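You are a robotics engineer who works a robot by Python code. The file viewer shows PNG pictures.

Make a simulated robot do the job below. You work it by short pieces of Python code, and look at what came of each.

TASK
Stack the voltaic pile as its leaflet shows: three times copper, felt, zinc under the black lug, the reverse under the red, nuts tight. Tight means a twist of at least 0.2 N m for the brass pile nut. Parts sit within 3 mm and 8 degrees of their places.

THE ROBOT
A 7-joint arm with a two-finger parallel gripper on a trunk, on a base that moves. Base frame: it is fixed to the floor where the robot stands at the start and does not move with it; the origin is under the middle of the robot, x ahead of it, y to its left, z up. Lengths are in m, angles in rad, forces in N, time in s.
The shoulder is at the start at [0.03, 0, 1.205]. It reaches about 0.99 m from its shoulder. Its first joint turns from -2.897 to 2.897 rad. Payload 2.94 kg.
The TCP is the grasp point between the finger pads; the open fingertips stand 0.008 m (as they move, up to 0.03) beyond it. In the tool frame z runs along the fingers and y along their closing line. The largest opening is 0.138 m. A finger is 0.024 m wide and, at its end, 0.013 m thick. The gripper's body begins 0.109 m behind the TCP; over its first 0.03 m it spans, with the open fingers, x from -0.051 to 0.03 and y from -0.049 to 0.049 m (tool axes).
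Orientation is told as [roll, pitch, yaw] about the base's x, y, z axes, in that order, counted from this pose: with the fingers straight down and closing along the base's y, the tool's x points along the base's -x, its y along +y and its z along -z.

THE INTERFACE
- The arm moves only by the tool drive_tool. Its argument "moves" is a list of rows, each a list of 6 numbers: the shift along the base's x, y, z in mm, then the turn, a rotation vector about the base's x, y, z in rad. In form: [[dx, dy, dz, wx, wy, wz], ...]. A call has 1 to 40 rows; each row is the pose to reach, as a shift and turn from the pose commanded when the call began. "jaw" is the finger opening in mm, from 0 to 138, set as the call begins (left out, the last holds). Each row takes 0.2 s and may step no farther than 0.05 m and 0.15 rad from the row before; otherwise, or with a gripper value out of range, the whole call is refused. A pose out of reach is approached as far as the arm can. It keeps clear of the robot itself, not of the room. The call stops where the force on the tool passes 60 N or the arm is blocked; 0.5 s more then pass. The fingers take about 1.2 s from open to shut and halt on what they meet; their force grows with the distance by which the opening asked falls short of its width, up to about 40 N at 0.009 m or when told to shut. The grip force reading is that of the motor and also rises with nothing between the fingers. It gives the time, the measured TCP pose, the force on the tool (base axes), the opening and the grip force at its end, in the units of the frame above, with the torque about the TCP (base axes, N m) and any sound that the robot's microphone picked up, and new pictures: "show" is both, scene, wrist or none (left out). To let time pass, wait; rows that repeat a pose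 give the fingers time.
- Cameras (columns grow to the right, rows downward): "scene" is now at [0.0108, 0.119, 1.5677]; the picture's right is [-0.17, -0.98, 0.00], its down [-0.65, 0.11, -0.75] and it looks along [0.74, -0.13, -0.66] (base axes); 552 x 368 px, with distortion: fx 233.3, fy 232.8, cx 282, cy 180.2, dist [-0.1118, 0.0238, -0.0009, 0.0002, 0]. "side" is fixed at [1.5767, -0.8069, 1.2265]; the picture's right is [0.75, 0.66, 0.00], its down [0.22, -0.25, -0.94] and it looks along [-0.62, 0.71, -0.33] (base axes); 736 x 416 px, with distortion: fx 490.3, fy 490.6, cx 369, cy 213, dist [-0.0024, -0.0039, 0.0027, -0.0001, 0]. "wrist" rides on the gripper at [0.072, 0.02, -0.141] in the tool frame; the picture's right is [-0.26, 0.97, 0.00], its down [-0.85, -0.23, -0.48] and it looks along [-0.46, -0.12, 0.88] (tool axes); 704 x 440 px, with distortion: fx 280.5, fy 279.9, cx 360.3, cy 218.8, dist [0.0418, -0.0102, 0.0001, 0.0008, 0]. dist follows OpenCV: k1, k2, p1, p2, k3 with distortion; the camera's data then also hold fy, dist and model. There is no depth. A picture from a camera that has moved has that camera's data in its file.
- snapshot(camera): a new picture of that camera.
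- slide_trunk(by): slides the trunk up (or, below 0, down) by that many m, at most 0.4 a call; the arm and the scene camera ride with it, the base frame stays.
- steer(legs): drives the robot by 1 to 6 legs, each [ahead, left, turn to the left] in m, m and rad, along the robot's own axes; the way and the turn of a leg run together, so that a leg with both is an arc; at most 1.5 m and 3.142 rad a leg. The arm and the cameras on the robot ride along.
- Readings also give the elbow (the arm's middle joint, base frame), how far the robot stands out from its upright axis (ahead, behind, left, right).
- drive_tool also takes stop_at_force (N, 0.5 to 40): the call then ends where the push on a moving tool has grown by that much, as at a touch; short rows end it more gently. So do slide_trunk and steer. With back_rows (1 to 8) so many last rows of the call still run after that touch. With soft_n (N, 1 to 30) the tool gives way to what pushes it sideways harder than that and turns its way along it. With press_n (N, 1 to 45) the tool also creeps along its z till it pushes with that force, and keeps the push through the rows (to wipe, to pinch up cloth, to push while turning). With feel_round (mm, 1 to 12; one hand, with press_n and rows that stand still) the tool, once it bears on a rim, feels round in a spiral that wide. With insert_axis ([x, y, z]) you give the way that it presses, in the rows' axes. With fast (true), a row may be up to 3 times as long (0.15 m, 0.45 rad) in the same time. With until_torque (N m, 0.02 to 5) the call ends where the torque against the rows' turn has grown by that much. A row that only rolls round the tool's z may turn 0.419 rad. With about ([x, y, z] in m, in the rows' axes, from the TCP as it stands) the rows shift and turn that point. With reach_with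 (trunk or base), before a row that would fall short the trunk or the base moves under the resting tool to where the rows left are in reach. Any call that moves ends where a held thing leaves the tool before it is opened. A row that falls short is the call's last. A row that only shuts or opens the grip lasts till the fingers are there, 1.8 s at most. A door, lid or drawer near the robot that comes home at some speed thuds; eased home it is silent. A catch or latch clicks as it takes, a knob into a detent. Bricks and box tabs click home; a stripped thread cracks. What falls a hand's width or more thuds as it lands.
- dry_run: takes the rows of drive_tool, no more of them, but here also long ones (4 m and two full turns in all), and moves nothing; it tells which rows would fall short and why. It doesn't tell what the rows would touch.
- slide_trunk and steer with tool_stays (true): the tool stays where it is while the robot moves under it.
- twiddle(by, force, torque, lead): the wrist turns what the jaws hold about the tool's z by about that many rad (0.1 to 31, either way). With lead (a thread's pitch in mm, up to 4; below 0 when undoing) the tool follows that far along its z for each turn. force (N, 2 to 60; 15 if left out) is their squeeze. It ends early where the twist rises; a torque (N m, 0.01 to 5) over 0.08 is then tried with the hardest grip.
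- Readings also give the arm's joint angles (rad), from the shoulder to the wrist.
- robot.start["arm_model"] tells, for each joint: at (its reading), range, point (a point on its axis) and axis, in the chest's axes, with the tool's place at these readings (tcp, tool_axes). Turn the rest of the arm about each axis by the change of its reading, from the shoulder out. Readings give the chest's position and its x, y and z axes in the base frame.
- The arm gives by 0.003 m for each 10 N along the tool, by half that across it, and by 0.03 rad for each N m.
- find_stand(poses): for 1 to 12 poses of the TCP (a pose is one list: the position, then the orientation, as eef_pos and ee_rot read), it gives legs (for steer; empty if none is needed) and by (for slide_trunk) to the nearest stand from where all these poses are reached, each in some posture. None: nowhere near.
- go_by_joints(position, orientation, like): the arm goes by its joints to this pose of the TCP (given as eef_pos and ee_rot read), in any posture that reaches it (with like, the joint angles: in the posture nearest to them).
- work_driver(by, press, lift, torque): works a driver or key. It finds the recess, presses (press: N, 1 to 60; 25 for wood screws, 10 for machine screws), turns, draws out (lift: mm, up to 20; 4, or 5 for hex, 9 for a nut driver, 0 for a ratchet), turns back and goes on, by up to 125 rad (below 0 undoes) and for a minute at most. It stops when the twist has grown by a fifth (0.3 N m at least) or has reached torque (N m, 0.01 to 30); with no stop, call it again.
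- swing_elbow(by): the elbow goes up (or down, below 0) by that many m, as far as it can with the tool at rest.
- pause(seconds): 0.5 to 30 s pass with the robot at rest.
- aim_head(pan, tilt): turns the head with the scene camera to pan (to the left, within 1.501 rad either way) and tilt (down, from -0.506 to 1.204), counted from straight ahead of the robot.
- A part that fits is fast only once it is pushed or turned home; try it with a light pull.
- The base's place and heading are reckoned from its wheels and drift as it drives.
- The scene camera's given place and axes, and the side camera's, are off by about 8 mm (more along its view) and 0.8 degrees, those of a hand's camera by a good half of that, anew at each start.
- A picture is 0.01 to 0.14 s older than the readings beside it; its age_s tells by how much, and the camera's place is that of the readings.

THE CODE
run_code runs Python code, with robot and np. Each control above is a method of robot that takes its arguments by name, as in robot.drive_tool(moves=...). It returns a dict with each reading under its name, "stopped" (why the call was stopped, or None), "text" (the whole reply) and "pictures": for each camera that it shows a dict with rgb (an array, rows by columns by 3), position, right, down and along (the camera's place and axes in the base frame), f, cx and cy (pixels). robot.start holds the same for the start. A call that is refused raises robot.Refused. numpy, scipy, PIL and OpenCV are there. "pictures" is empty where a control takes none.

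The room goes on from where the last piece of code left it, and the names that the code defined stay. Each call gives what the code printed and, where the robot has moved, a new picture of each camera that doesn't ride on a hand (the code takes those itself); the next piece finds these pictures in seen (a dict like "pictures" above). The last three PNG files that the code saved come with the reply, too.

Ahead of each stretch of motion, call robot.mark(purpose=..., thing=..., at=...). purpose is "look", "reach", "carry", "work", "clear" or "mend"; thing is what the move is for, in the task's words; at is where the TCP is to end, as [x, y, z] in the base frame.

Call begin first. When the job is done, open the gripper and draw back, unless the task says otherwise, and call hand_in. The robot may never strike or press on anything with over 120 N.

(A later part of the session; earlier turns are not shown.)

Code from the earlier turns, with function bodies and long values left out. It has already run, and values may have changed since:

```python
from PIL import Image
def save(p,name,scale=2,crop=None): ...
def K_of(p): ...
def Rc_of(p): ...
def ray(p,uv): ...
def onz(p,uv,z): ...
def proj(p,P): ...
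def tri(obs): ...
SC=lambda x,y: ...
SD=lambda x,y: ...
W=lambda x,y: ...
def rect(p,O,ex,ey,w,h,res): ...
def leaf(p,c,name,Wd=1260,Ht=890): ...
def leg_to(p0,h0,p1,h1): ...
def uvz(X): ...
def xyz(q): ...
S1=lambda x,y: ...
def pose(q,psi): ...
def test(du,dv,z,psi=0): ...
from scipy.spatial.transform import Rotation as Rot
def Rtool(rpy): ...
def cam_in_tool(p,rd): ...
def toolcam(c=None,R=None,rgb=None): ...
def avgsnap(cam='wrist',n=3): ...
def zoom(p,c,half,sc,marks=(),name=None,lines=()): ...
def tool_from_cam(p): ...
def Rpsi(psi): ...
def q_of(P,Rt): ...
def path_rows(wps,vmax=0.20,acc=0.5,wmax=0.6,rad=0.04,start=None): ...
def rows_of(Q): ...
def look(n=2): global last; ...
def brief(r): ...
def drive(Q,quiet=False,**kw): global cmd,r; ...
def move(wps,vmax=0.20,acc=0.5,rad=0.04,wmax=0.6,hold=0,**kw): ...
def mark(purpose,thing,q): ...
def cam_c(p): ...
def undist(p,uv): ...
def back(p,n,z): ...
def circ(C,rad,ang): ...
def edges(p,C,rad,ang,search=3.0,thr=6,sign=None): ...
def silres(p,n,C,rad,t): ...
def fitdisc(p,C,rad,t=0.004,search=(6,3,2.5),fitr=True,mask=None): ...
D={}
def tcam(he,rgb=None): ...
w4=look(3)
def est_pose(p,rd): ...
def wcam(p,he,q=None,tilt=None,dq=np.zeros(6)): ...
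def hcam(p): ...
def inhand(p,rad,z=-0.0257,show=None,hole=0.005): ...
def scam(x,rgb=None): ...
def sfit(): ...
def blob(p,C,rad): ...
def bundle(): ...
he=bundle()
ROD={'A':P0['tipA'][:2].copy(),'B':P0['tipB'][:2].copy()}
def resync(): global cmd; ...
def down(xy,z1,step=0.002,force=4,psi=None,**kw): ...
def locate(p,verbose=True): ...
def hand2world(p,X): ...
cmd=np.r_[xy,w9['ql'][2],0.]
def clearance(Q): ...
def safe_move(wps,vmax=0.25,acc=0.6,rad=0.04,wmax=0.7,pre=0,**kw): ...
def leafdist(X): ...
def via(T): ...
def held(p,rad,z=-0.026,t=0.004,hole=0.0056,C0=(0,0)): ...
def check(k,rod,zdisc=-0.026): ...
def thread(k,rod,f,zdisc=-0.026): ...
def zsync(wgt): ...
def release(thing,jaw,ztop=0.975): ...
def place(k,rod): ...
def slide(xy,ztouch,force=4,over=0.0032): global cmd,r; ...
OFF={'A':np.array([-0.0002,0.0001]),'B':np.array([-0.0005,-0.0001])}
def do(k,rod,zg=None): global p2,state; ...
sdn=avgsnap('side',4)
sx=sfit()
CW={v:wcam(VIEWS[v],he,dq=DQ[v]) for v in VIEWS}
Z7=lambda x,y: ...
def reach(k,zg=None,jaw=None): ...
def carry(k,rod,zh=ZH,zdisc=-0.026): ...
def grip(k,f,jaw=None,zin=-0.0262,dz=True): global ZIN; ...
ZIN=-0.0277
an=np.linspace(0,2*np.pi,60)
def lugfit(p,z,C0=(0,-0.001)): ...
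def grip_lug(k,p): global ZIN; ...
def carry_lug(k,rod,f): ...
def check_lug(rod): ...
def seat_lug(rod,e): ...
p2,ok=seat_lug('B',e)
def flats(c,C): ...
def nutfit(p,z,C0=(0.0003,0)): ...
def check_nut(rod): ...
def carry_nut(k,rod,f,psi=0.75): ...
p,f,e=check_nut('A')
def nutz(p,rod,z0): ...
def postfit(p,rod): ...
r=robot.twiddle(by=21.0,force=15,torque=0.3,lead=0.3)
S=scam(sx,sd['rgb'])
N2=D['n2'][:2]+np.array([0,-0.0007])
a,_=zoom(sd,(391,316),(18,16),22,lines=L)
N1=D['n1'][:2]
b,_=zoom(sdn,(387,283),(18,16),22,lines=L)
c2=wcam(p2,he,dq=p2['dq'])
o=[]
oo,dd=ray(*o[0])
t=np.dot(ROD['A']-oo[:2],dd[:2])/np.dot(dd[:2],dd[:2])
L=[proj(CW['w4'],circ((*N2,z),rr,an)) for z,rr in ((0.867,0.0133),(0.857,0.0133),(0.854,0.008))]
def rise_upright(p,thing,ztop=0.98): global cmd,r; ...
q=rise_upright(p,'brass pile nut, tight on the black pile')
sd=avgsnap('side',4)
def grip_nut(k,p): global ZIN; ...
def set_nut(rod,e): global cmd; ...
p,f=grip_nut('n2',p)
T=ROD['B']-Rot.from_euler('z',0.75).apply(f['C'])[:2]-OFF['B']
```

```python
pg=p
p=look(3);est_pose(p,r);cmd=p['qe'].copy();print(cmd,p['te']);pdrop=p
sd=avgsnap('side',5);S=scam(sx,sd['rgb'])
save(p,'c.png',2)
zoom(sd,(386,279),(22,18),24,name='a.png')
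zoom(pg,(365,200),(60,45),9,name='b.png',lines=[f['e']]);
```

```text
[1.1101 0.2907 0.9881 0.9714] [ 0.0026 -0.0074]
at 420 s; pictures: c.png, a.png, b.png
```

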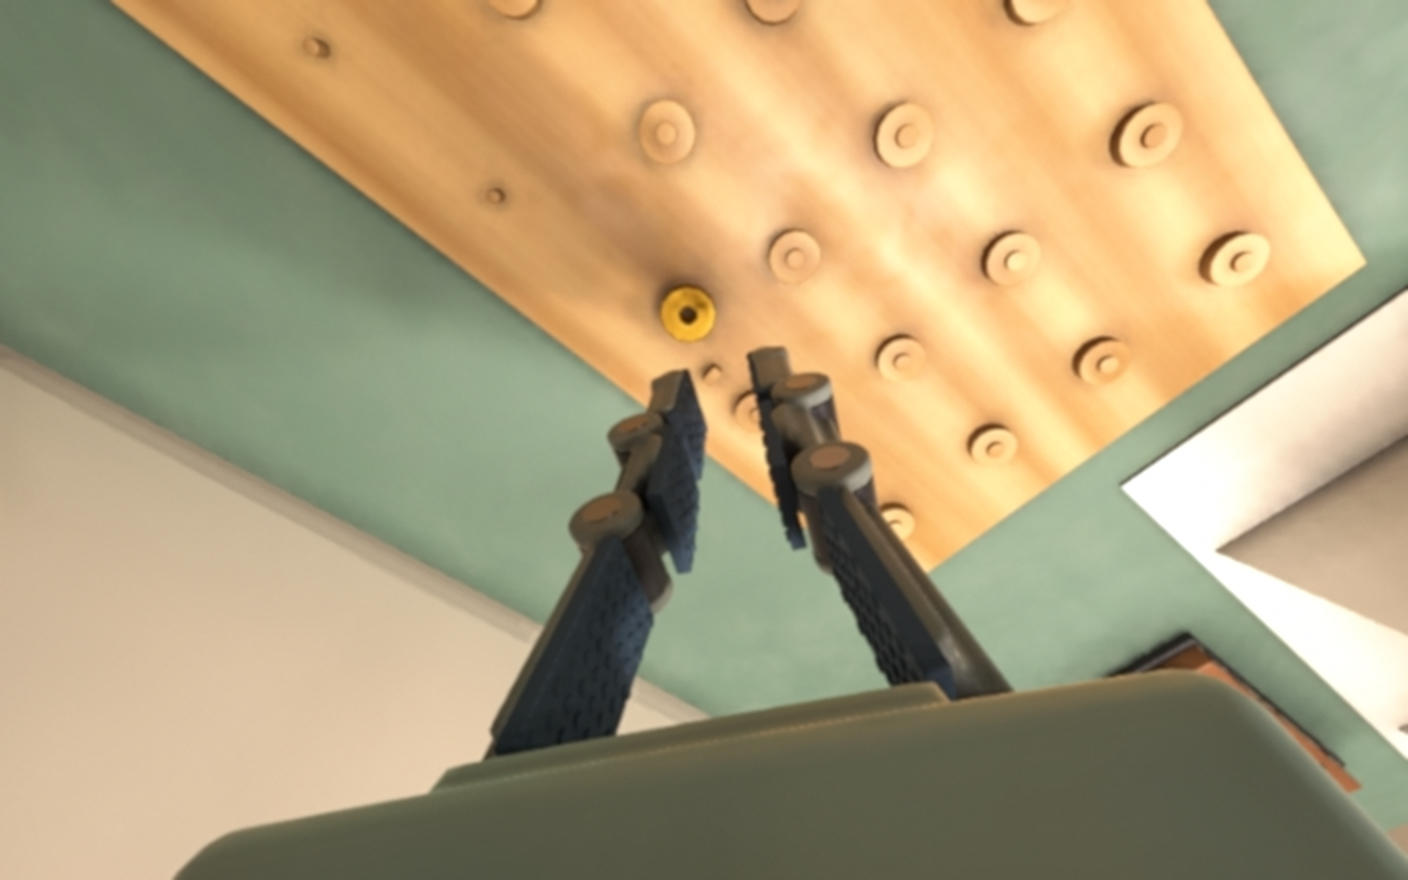

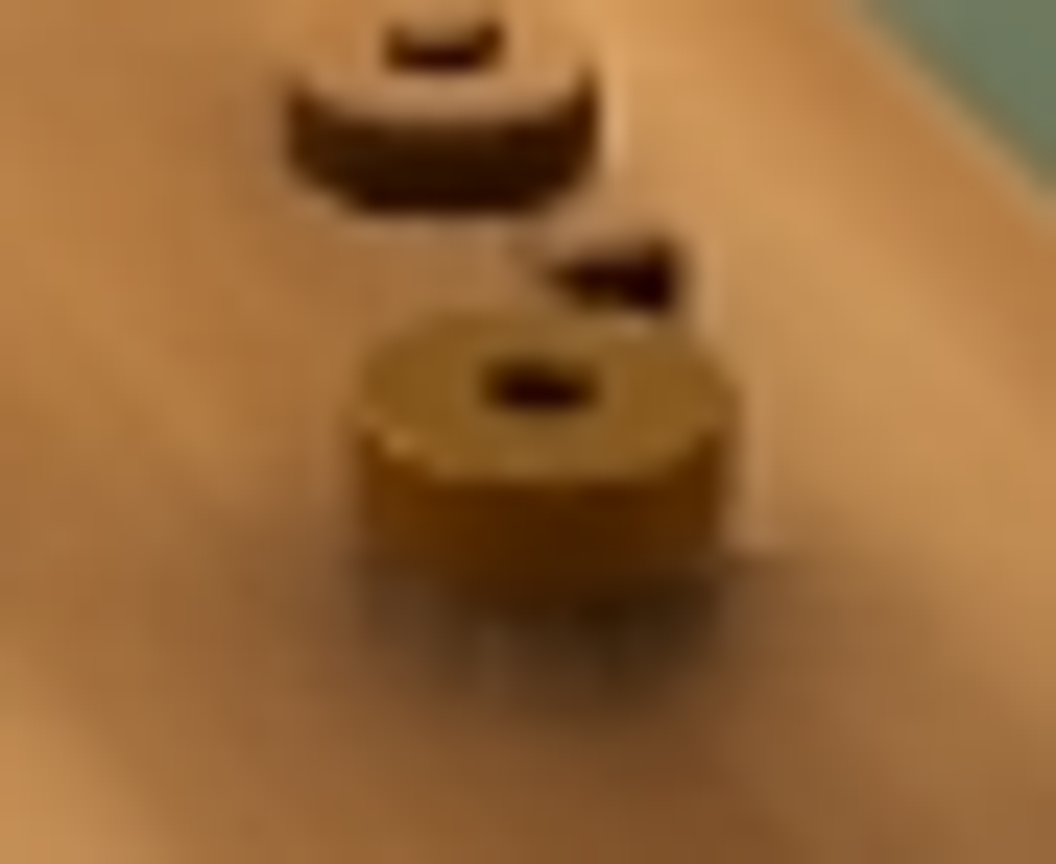

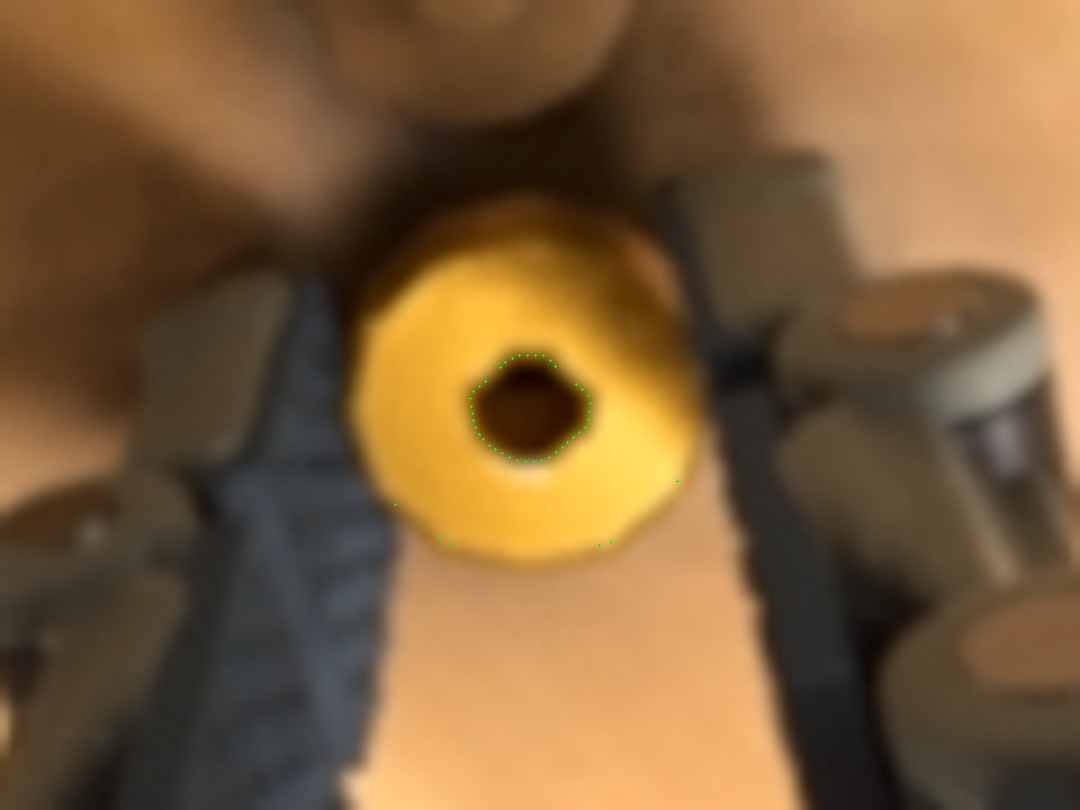

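```python
c=wcam(p,he)
X,e_=tri([(c,W(688,315)),(S,(364+540/24-.5,261+388/24-.5))]);print(X,e_)
a=fitdisc(c,np.r_[X[:2],0.8675],0.0131,t=0,search=(4,2.5,2));print(a['C'],a['r'],a['frac'])
print(flats(c,a['C']))
print('peg',onz(c,W(712,373),0.8635),'lug ped',onz(c,W(752,410),0.866),'zn3 ped',onz(c,W(795,258),0.866),D['zn3'],'zn4',onz(c,W(667,132),0.866),D['zn4'])
zoom(p,(350,165),(35,35),14,name='a.png',lines=[a['e']]);
```

```text
[1.1245 0.3024 0.866 ] [0.0003, 0.0003]
[1.1248 0.3022 0.8675] 0.01262935260500929 0.875
(np.float64(0.0030047684004129716), np.float64(0.10189542679437244), np.float64(12.610992135036849))
peg [1.0961 0.3189 0.8635] lug ped [1.0674 0.3203 0.866 ] zn3 ped [1.1039 0.2503 0.866 ] [1.1052 0.2499 0.867 ] zn4 [1.1792 0.2487 0.866 ] [1.1809 0.2488 0.867 ]
at 420 s; pictures: a.png
```

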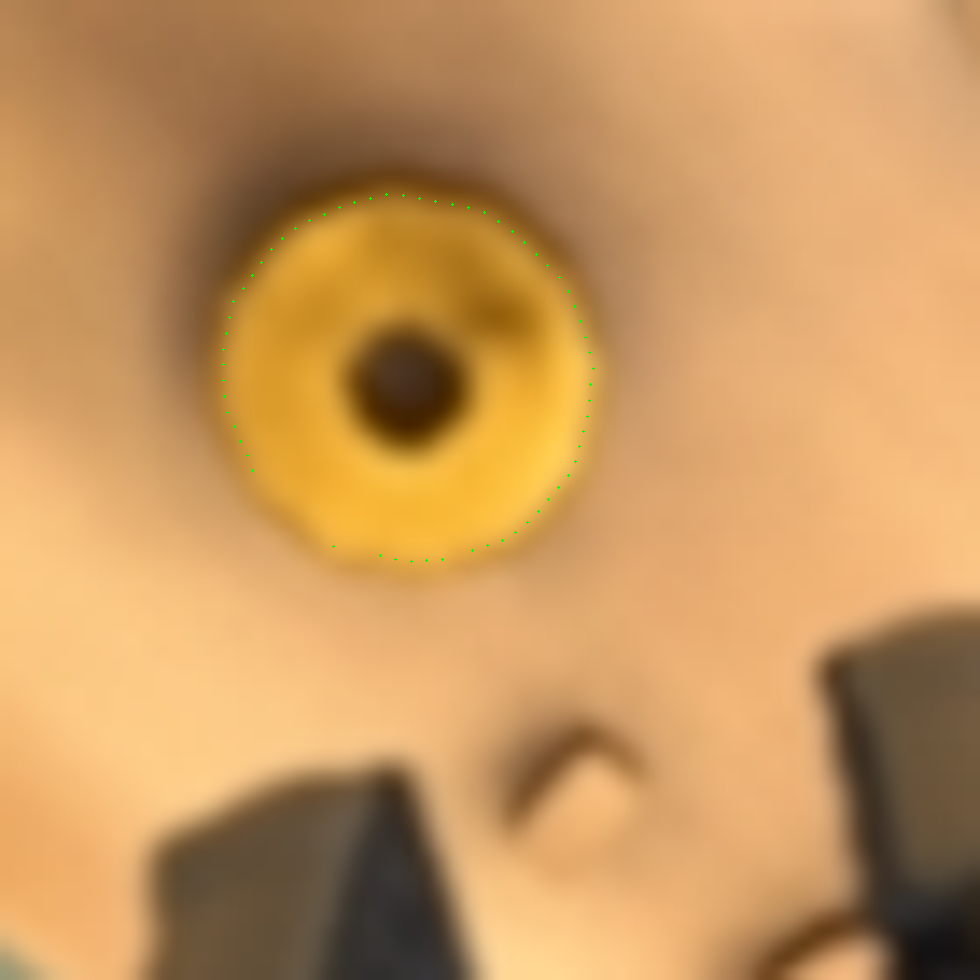

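```python
D['n2']=np.array([1.1253,0.3024,0.867])
T=D['n2'][:2];tl=p['te']-np.array([-0.001,0.0])
mark('mend','fallen brass pile nut',(*T,0.89))
Q=path_rows([(*T,0.945,1.05),(*T,0.8905,1.05)],vmax=0.14,acc=0.4,rad=0.03);rows=rows_of(Q)
for i,row in enumerate(rows):
    fr=min(1,(i+1)/4)
    row[3:6]=[float(x) for x in (Rot.from_euler('z',row[5])*Rot.from_rotvec(xyz((-tl[0]*fr,-tl[1]*fr,0)))).as_rotvec()]
r=robot.drive_tool(moves=rows,jaw=39);brief(r);assert not r['stopped'];cmd=Q[-1].copy()
p=look(3);est_pose(p,r);print(p['qe'],p['te'])
f=nutfit(p,D['n2'][2]-p['qe'][2]);print(flats(hcam(p),f['C']))
zoom(p,(365,200),(70,55),9,name='a.png',lines=[f['e']])
sd=avgsnap('side',4);zoom(sd,(386,272),(30,24),18,name='b.png');
```

```text
t 421.9 stop None pos [1.1286 0.3024 0.891 ] F [-0.7  0.3  0.1] T [-0.01  0.    0.05] w 0.0393 g 0.2 elbow [1.045 0.018 1.352] []
[1.128  0.3028 0.8909 1.049 ] [-0.0057 -0.0052]
nut [ -1.05   2.76 -23.86] hole r 4.19 frac 0.63
(np.float64(0.5134564961242825), np.float64(0.17267220854867596), np.float64(12.903499113370566))
at 422 s; pictures: scene, side, a.png, b.png
```

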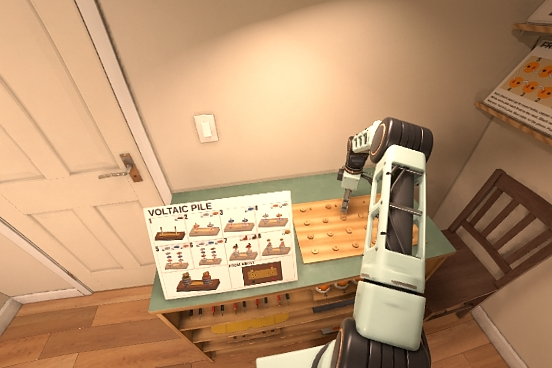

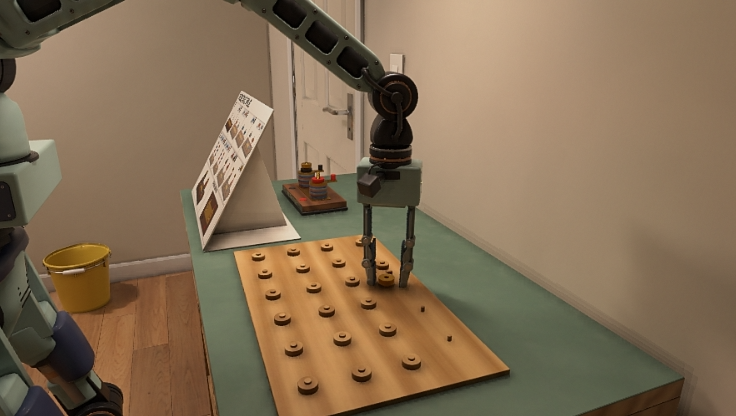

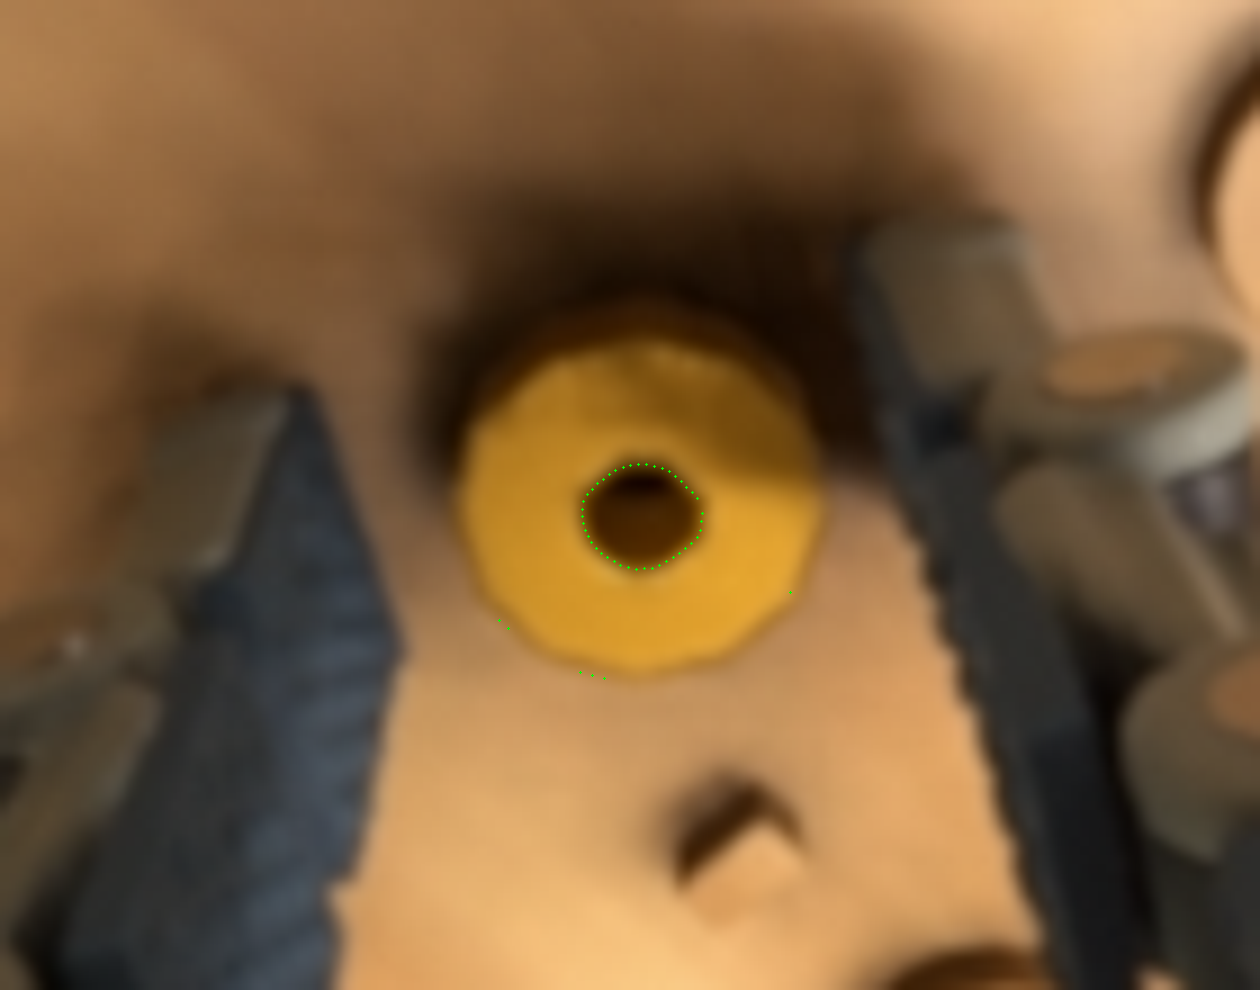

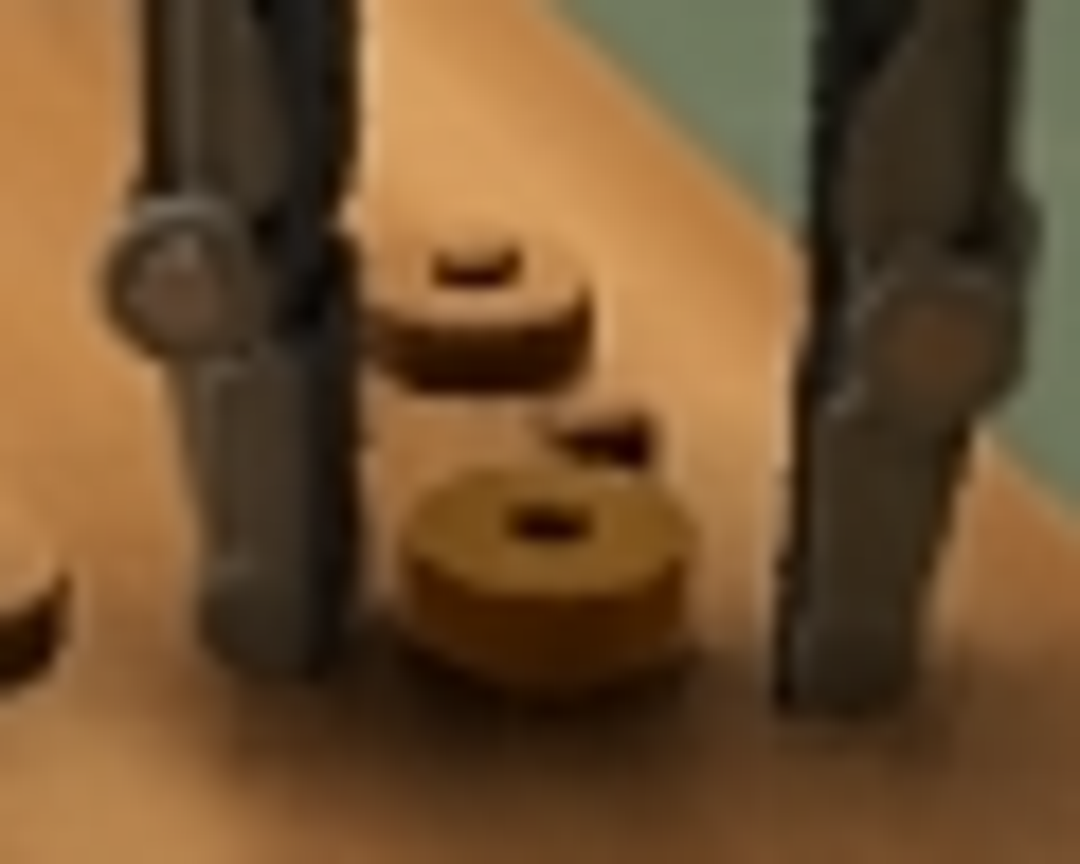

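```python
d=f['C']-np.array([0.0003,0.0,-0.0232])
q=cmd.copy();q[:3]+=Rot.from_euler('z',cmd[3]).apply(d)
rows=rows_of([q,q]);
for row in rows: row[3:6]=[float(x) for x in xyz((0.004,0.004,0))]
r=robot.drive_tool(moves=rows);cmd=q
p=look(2);est_pose(p,r);print(p['qe'],p['te']);f=nutfit(p,D['n2'][2]-p['qe'][2])
cmd[:3]=p['qe'][:3]
assert np.abs(f['C'][:2]-[0.0003,0]).max()<0.0015 and f['C'][2]>-0.0248
drive([cmd],jaw=20)
p=look(2);est_pose(p,r);ZIN=D['n2'][2]-p['qe'][2];f=nutfit(p,ZIN);pg=p
mark('carry','brass pile nut onto the red-dot rod',(*ROD['B'],0.966))
move([(cmd[0],cmd[1],cmd[2]+0.015,cmd[3])],vmax=0.06,acc=0.3)
p=look(2);est_pose(p,r);f1=nutfit(p,ZIN)
a,_=zoom(pg,(365,200),(45,40),8,lines=[f['e']]);b,_=zoom(p,(365,200),(45,40),8,lines=[f1['e']])
Image.fromarray(np.hstack([a,b])).save('a.png')
sd=avgsnap('side',4);zoom(sd,(386,268),(30,24),18,name='b.png');
```

```text
[1.1245 0.3027 0.8895 1.0488] [-0.0037  0.0028]
nut [  0.62  -0.82 -22.51] hole r 4.15 frac 0.65
t 423.5 stop None pos [1.1248 0.3025 0.8896] F [-0.1  0.8  0.4] T [0.01 0.   0.  ] w 0.0261 g 23.5 elbow [1.041 0.02  1.351] ['mean force: [0.08, -0.07, 0.16]']
nut [  0.56  -0.66 -22.78] hole r 4.13 frac 0.71
t 424.4 stop None pos [1.1245 0.301  0.9042] F [ 0.  -0.3  0.1] T [ 0.01  0.   -0.02] w 0.0261 g 23.1 elbow [1.045 0.01  1.363] []
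nut [  0.46  -0.87 -22.78] hole r 4.35 frac 0.68
at 424 s; pictures: scene, side, a.png, b.png
```

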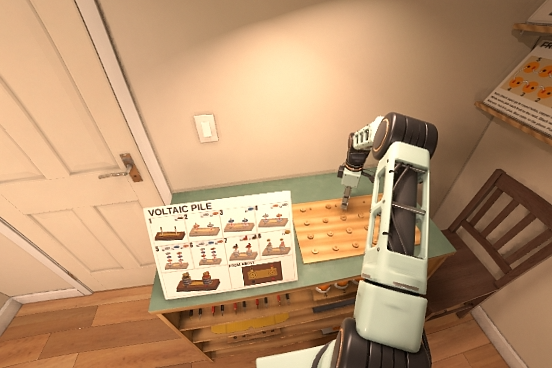

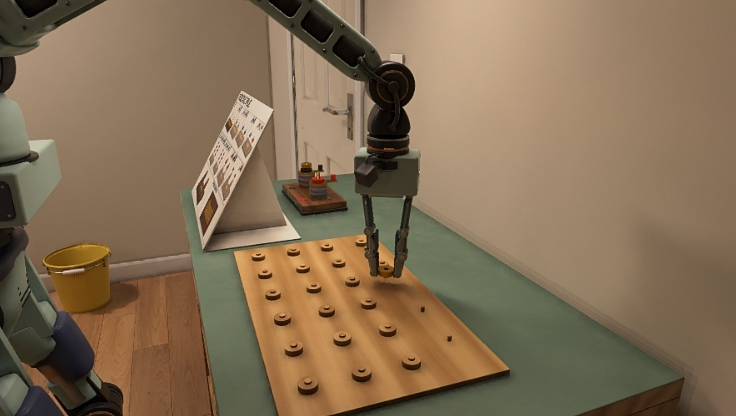

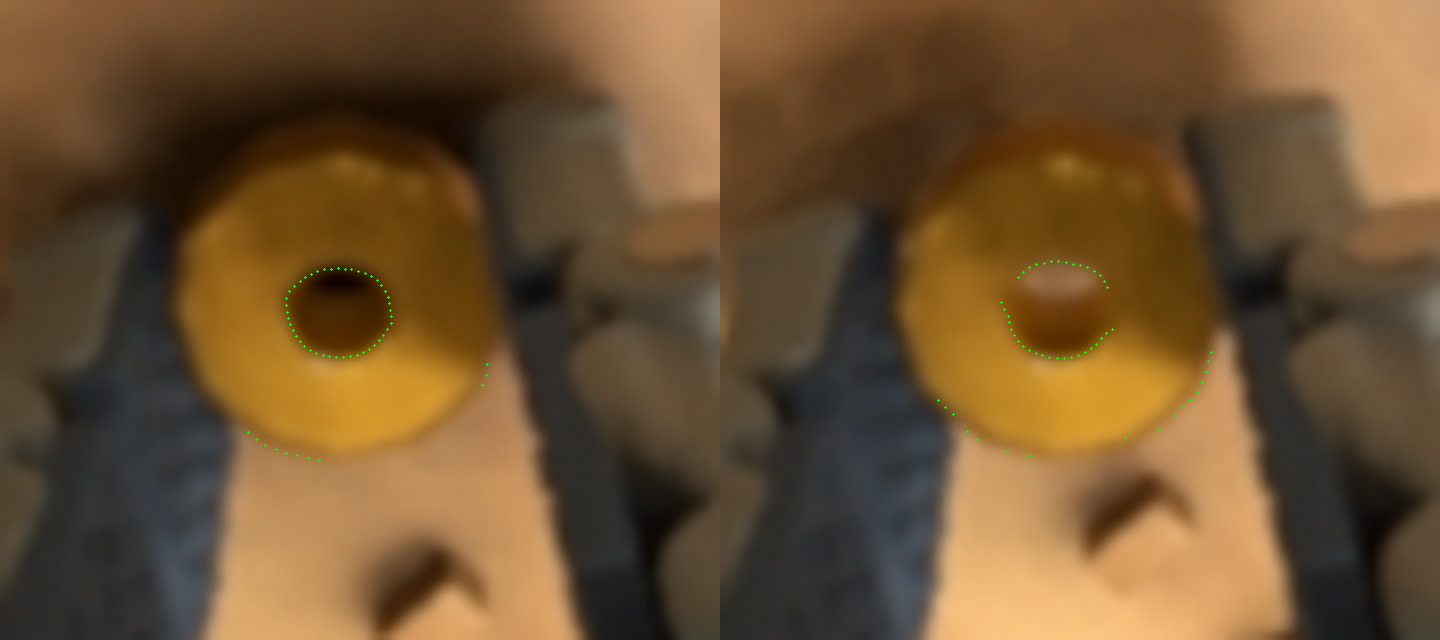

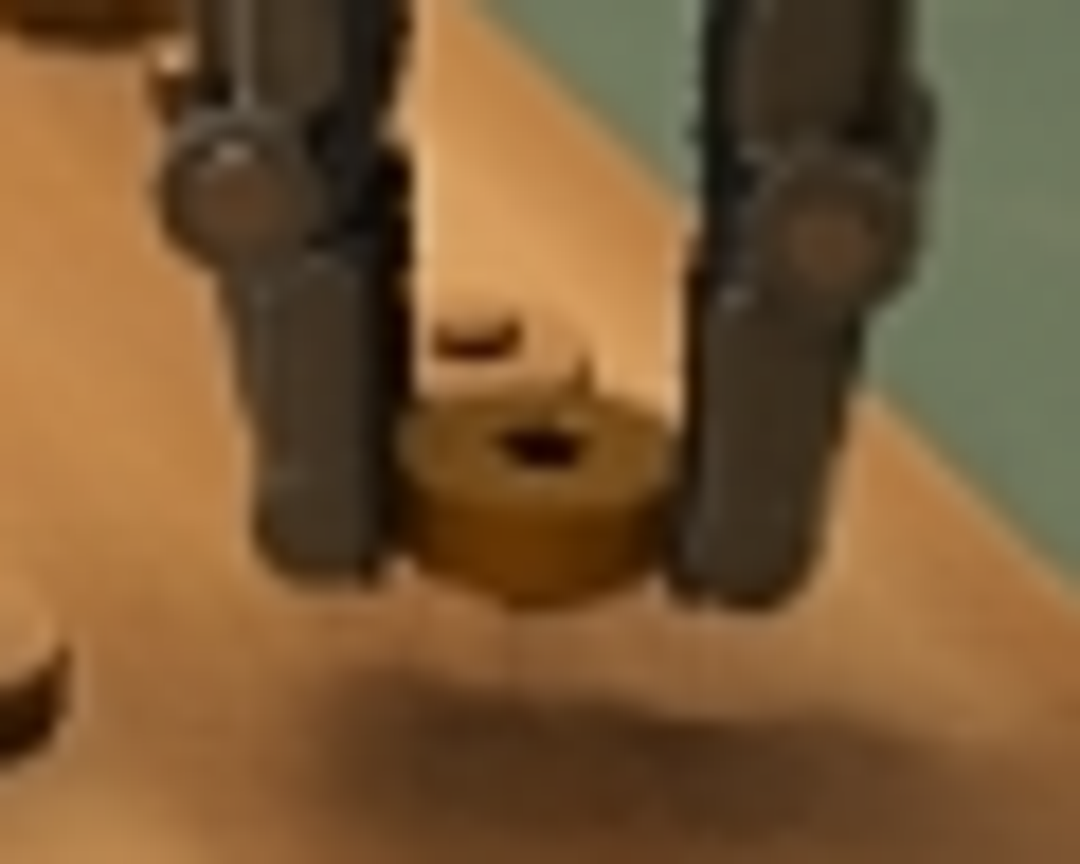

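```python
psi=0.02
T=ROD['B']-Rot.from_euler('z',psi).apply(f1['C'])[:2]-OFF['B']
safe_move([(cmd[0],cmd[1],0.935,cmd[3]),(0.93,0.325,0.96,0.6),(0.78,0.318,0.998,0.2),(*T,0.998,psi),(*T,0.982,psi)],rad=[0.025,0.07,0.04,0.015],vmax=0.17,acc=0.35,wmax=0.5)
assert not r['stopped']
p,f,e=check_nut('B');assert np.abs(e).max()<0.003 and np.abs(f['C']-f1['C']).max()<0.001
p,f,e=set_nut('B',e)
zoom(p,(365,200),(60,45),8,name='a.png',lines=[f['e']])
sd=avgsnap('side',3);zoom(sd,(313,175),(40,35),14,name='c.png');
```

```text
t 428.2 stop None pos [0.6835 0.3136 0.9816] F [ 0.5 -0.6 -0.6] T [ 0.02 -0.01  0.  ] w 0.0253 g 21.0 elbow [0.788 0.011 1.399] []
locate n 2 dq [-0.77  0.26  0.23  0.05  0.56 -1.54] q-cmd [ 0.16 -0.53 -0.3   2.44]
nut [  0.51  -0.62 -22.78] hole r 4.17 frac 0.91
rod-nut mm [-0.69  0.19] nut top z 0.9589 tilt [-0.0005  0.0008]
locate n 2 dq [ 0.68  0.32  0.27  0.06 -0.04 -1.48] q-cmd [ 0.21 -0.37 -0.13  4.35]
nut [  0.51  -0.62 -22.78] hole r 4.19 frac 0.92
rod-nut mm [-0.34 -0.11] nut top z 0.9547 tilt [0.0009 0.0019]
STOPPED t: 430.9
eef_pos: [0.749, -0.0311, 0.9734]
ee_rot: [0.002, -0.002, 1.119]
wrist_force: [0.3, -0.4, 0.2]
torque: [-0.02, -0.06, 0.03]
width: 0.0253
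grip_force: 20.8
joint angles: [-0.344, 0.925, 0.002, 1.183, 0.0, 1.031, 0.319]
elbow: [0.7085, -0.3503, 1.3923]
joints allow a turn about the tool's z of: [3.142, -3.84]
trunk travel left (down, up): [-0.427, 0.027]
robot x, y, heading: [0.6525, -0.6783, 1.094]
stands out: [0.671, 0.283, 0.283, 0.283]
chest position: [0.6517, -0.6808, 1.2052]
chest axes: [[0.4595, 0.8882, 0.0], [-0.8882, 0.4595, 0.0], [0.0, 0.0, 1.0]]
head pan, tilt: [-0.175, 0.716]
stopped in row 7: the force on the tool changed by as much as was asked; the commanded pose now lies on the row's line, as far along as the tool got
locate n 2 dq [ 0.25 -0.52  0.39 -0.3   0.19 -0.94] q-cmd [-0.67 -0.68  0.39  3.51]
nut [  0.53  -0.62 -22.78] hole r 4.13 frac 0.87
rod-nut mm [0.83 0.3 ] nut top z 0.9505 tilt [0.0008 0.0016]
at 431 s; pictures: scene, side, a.png, c.png
```

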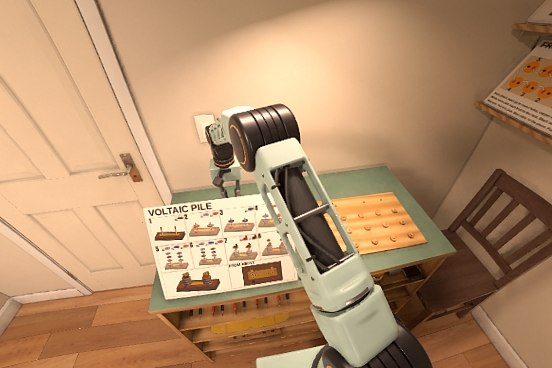

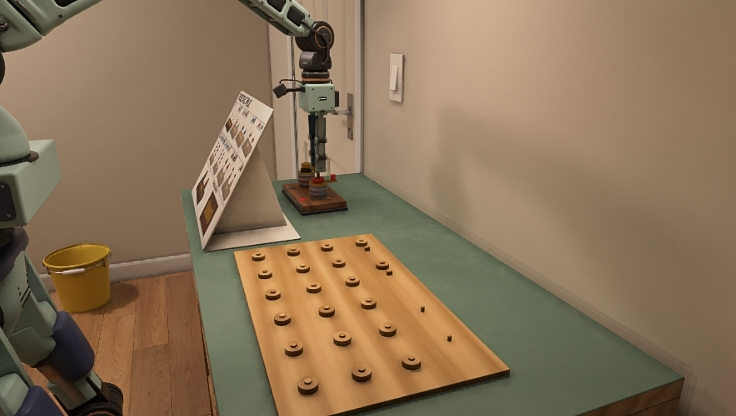

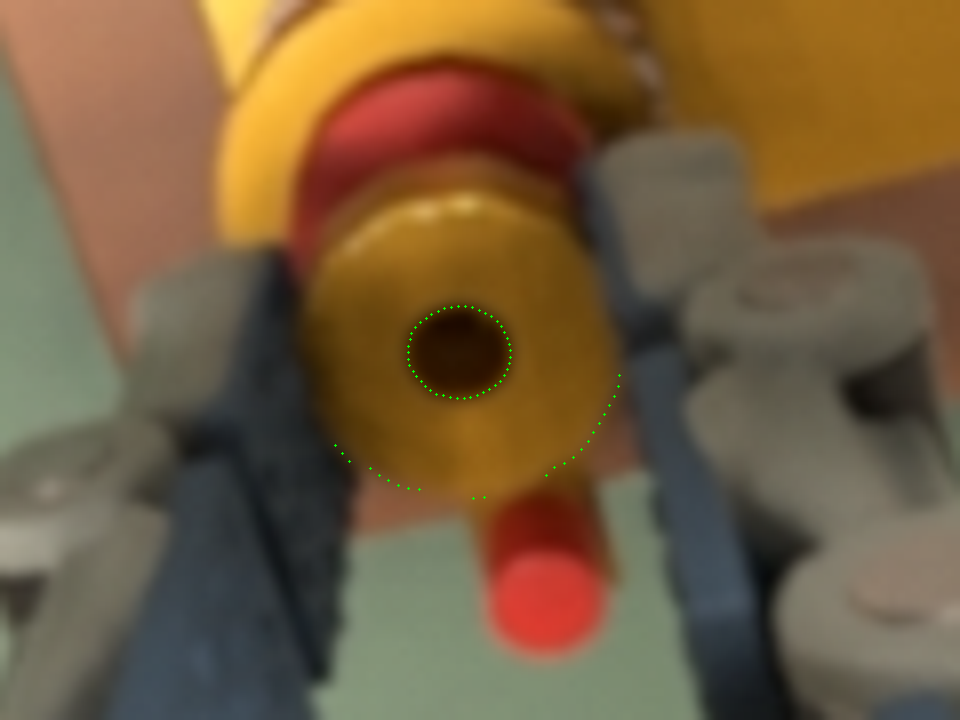

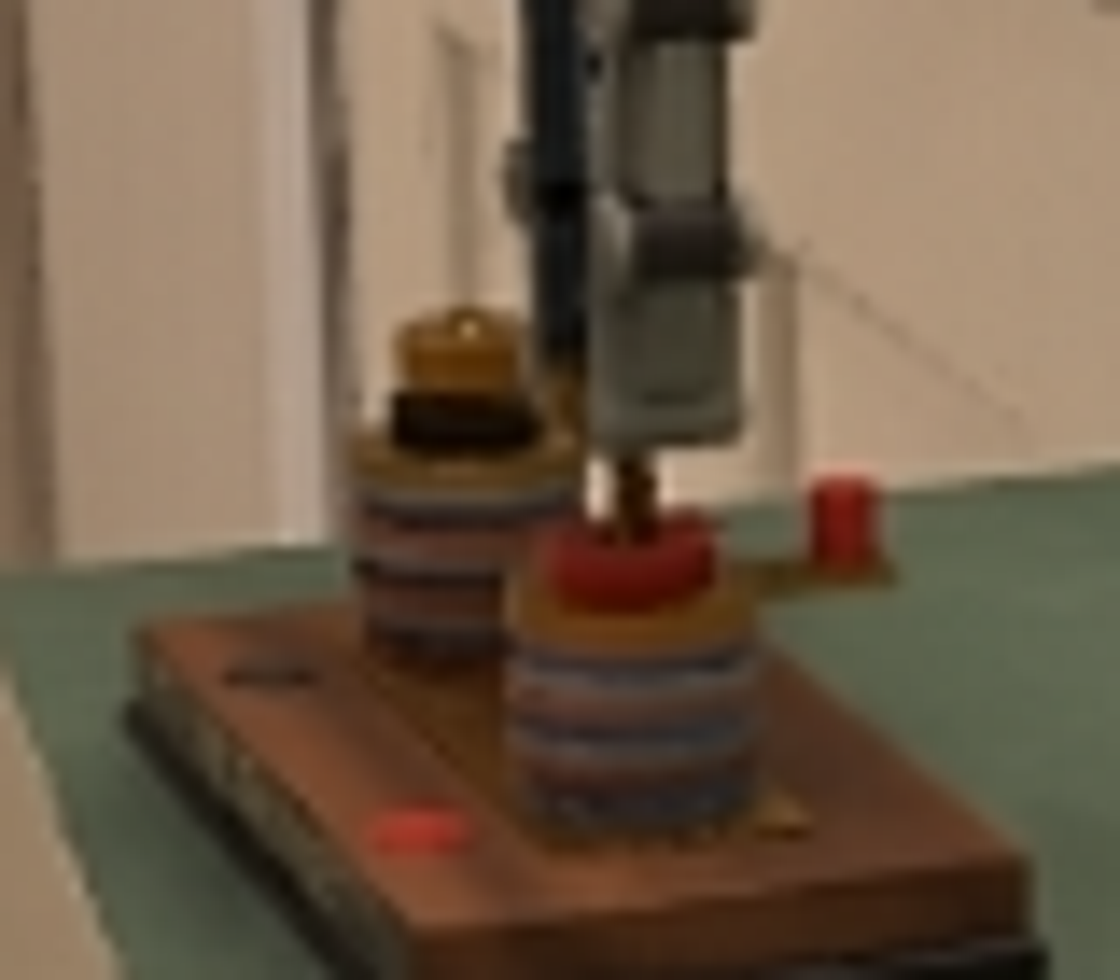

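```python
xy=cmd[:2]+e*1.05;z0=cmd[2]
drive([np.r_[xy,z0+0.0006,cmd[3]]]+[np.r_[xy,z,cmd[3]] for z in np.arange(z0,0.960,-0.0011)],stop_at_force=3.5)
if r['stopped']: zsync(1.0)
p,f,e=check_nut('B')
zoom(p,(365,200),(60,45),8,name='a.png',lines=[f['e']])
sd=avgsnap('side',3);zoom(sd,(313,175),(40,35),14,name='c.png');
```

```text
STOPPED t: 434.1
eef_pos: [0.7512, -0.032, 0.9641]
ee_rot: [0.0, -0.005, 1.12]
wrist_force: [1.1, 2.1, 1.2]
torque: [0.02, 0.0, 0.01]
width: 0.0253
grip_force: 20.7
joint angles: [-0.344, 0.939, 0.0, 1.192, -0.003, 1.005, 0.319]
elbow: [0.7094, -0.3469, 1.391]
joints allow a turn about the tool's z of: [3.142, -3.84]
trunk travel left (down, up): [-0.426, 0.027]
robot x, y, heading: [0.6525, -0.6783, 1.094]
stands out: [0.671, 0.283, 0.283, 0.283]
chest position: [0.6518, -0.6806, 1.2052]
chest axes: [[0.4595, 0.8882, -0.0003], [-0.8882, 0.4595, 0.0001], [0.0002, 0.0002, 1.0]]
head pan, tilt: [-0.175, 0.716]
stopped in row 13: the force on the tool changed by as much as was asked; the commanded pose now lies on the row's line, as far along as the tool got
locate n 2 dq [-0.27  0.84 -0.19  0.34 -0.05  0.19] q-cmd [-0.32  0.36 -0.19  5.02]
nut [  0.43  -0.82 -22.78] hole r 4.37 frac 0.77
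rod-nut mm [-0.34 -0.94] nut top z 0.9399 tilt [ 0.0051 -0.0001]
at 434 s; pictures: scene, side, a.png, c.png
```

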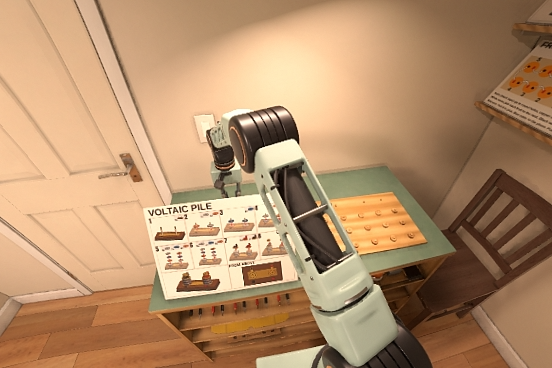

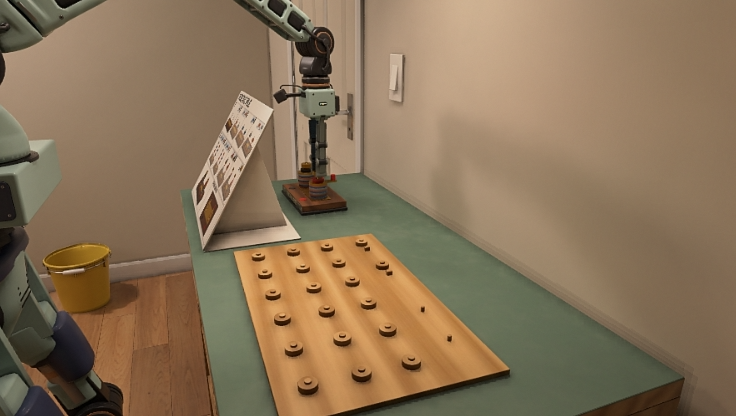

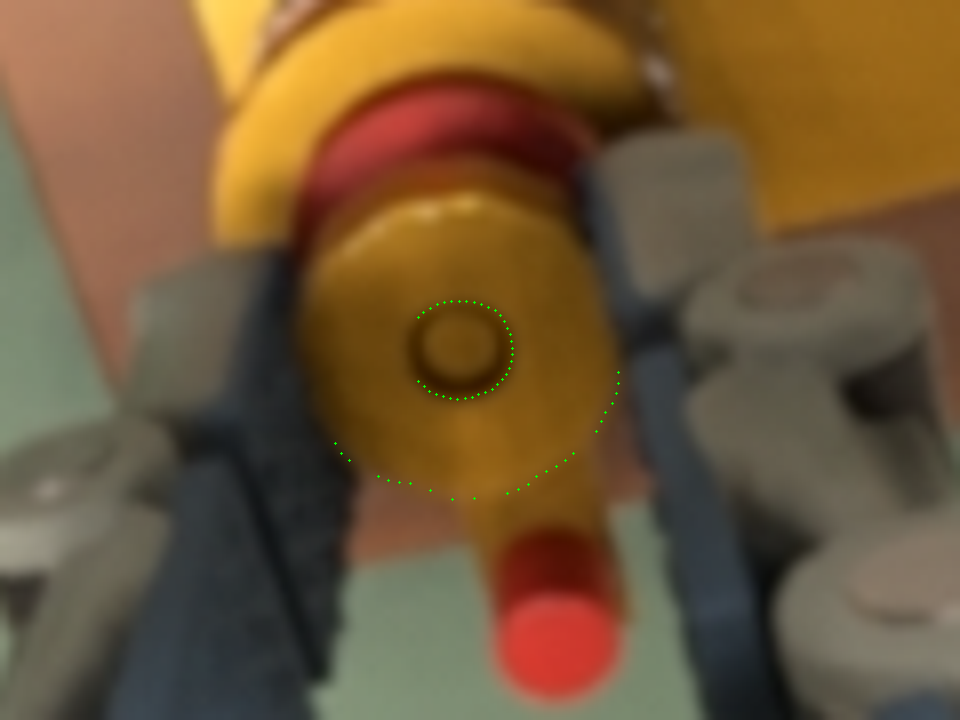

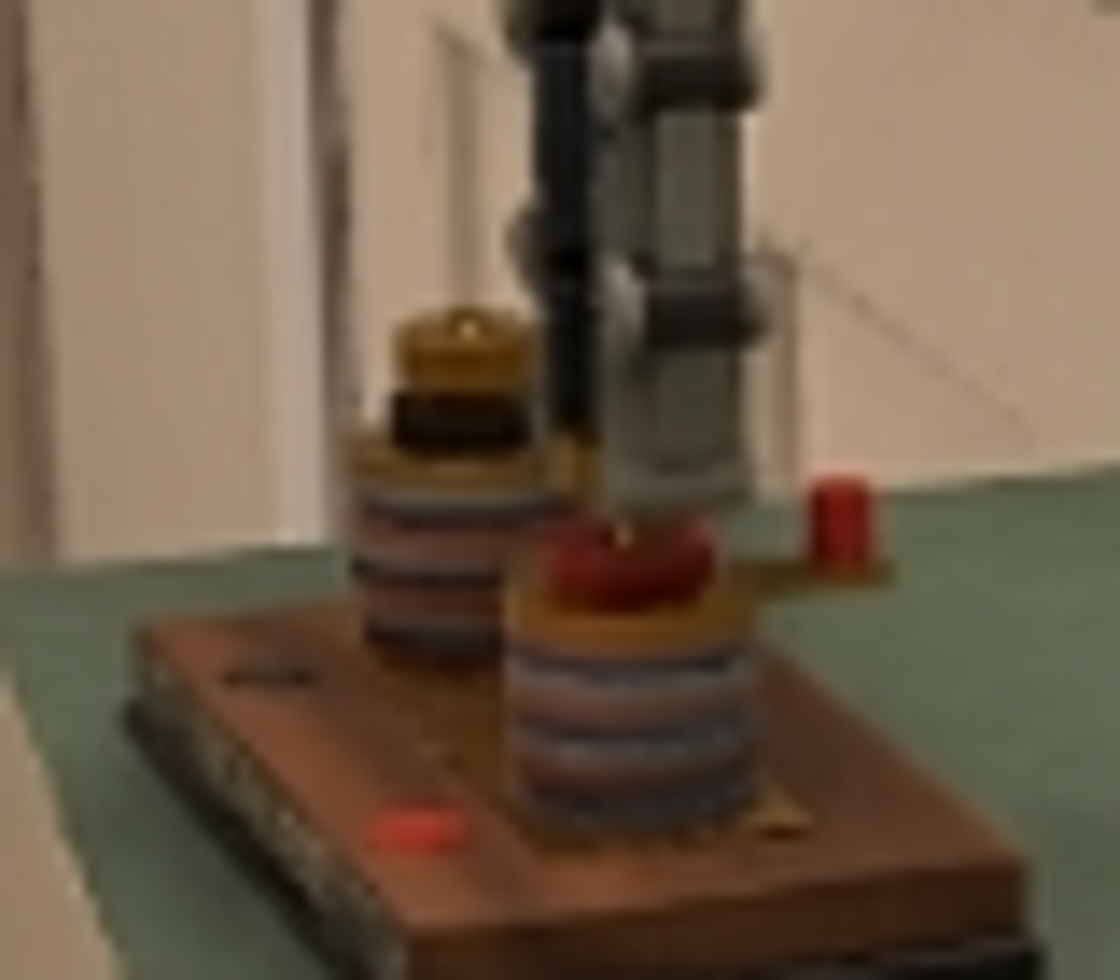

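```python
mark('work','brass pile nut on the red pile',(*ROD['B'],0.961))
r=robot.twiddle(by=10.05,force=15,torque=0.3,lead=1.25);print(r['text'])
p=look(3);est_pose(p,r);locate(p);print(p['ql'],p['tl'])
C,e1=nutz(p,'B',0.940);postfit(p,'B')
zoom(p,(365,200),(100,80),6,name='a.png',lines=[e1])
sd=avgsnap('side',3);zoom(sd,(313,175),(40,35),14,name='c.png');
```

```text
t: 469.0
eef_pos: [0.7494, -0.0336, 0.9614]
ee_rot: [0.002, -0.009, 0.49]
wrist_force: [0.5, 0.1, -0.7]
mean force: [0.06, -0.26, 0.07]
torque: [0.0, 0.01, 0.01]
width: 0.0383
grip_force: 0.1
joint angles: [-0.41, 0.939, -0.115, 1.203, 0.103, 1.0, 0.89]
elbow: [0.6905, -0.3438, 1.3911]
trunk travel left (down, up): [-0.427, 0.027]
robot x, y, heading: [0.6525, -0.6783, 1.094]
stands out: [0.669, 0.283, 0.292, 0.283]
chest position: [0.6517, -0.6807, 1.2052]
chest axes: [[0.4595, 0.8882, 0.0], [-0.8882, 0.4595, 0.0], [0.0, 0.0, 1.0]]
head pan, tilt: [-0.175, 0.716]
fingers rolled: 10.053
strokes: 5
locate n 2 dq [ 0.55  0.32 -0.27  0.18 -0.31  1.14] q-cmd [  -0.85   -2.07   -2.26 -623.83]
[ 0.6817  0.3131  0.9607 -0.6038] [ 0.008  -0.0031]
nut top [0.6824 0.3138 0.9384] n 40
B post dist 37.53 yaw err deg -1.92
at 469 s; pictures: scene, side, a.png, c.png
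```

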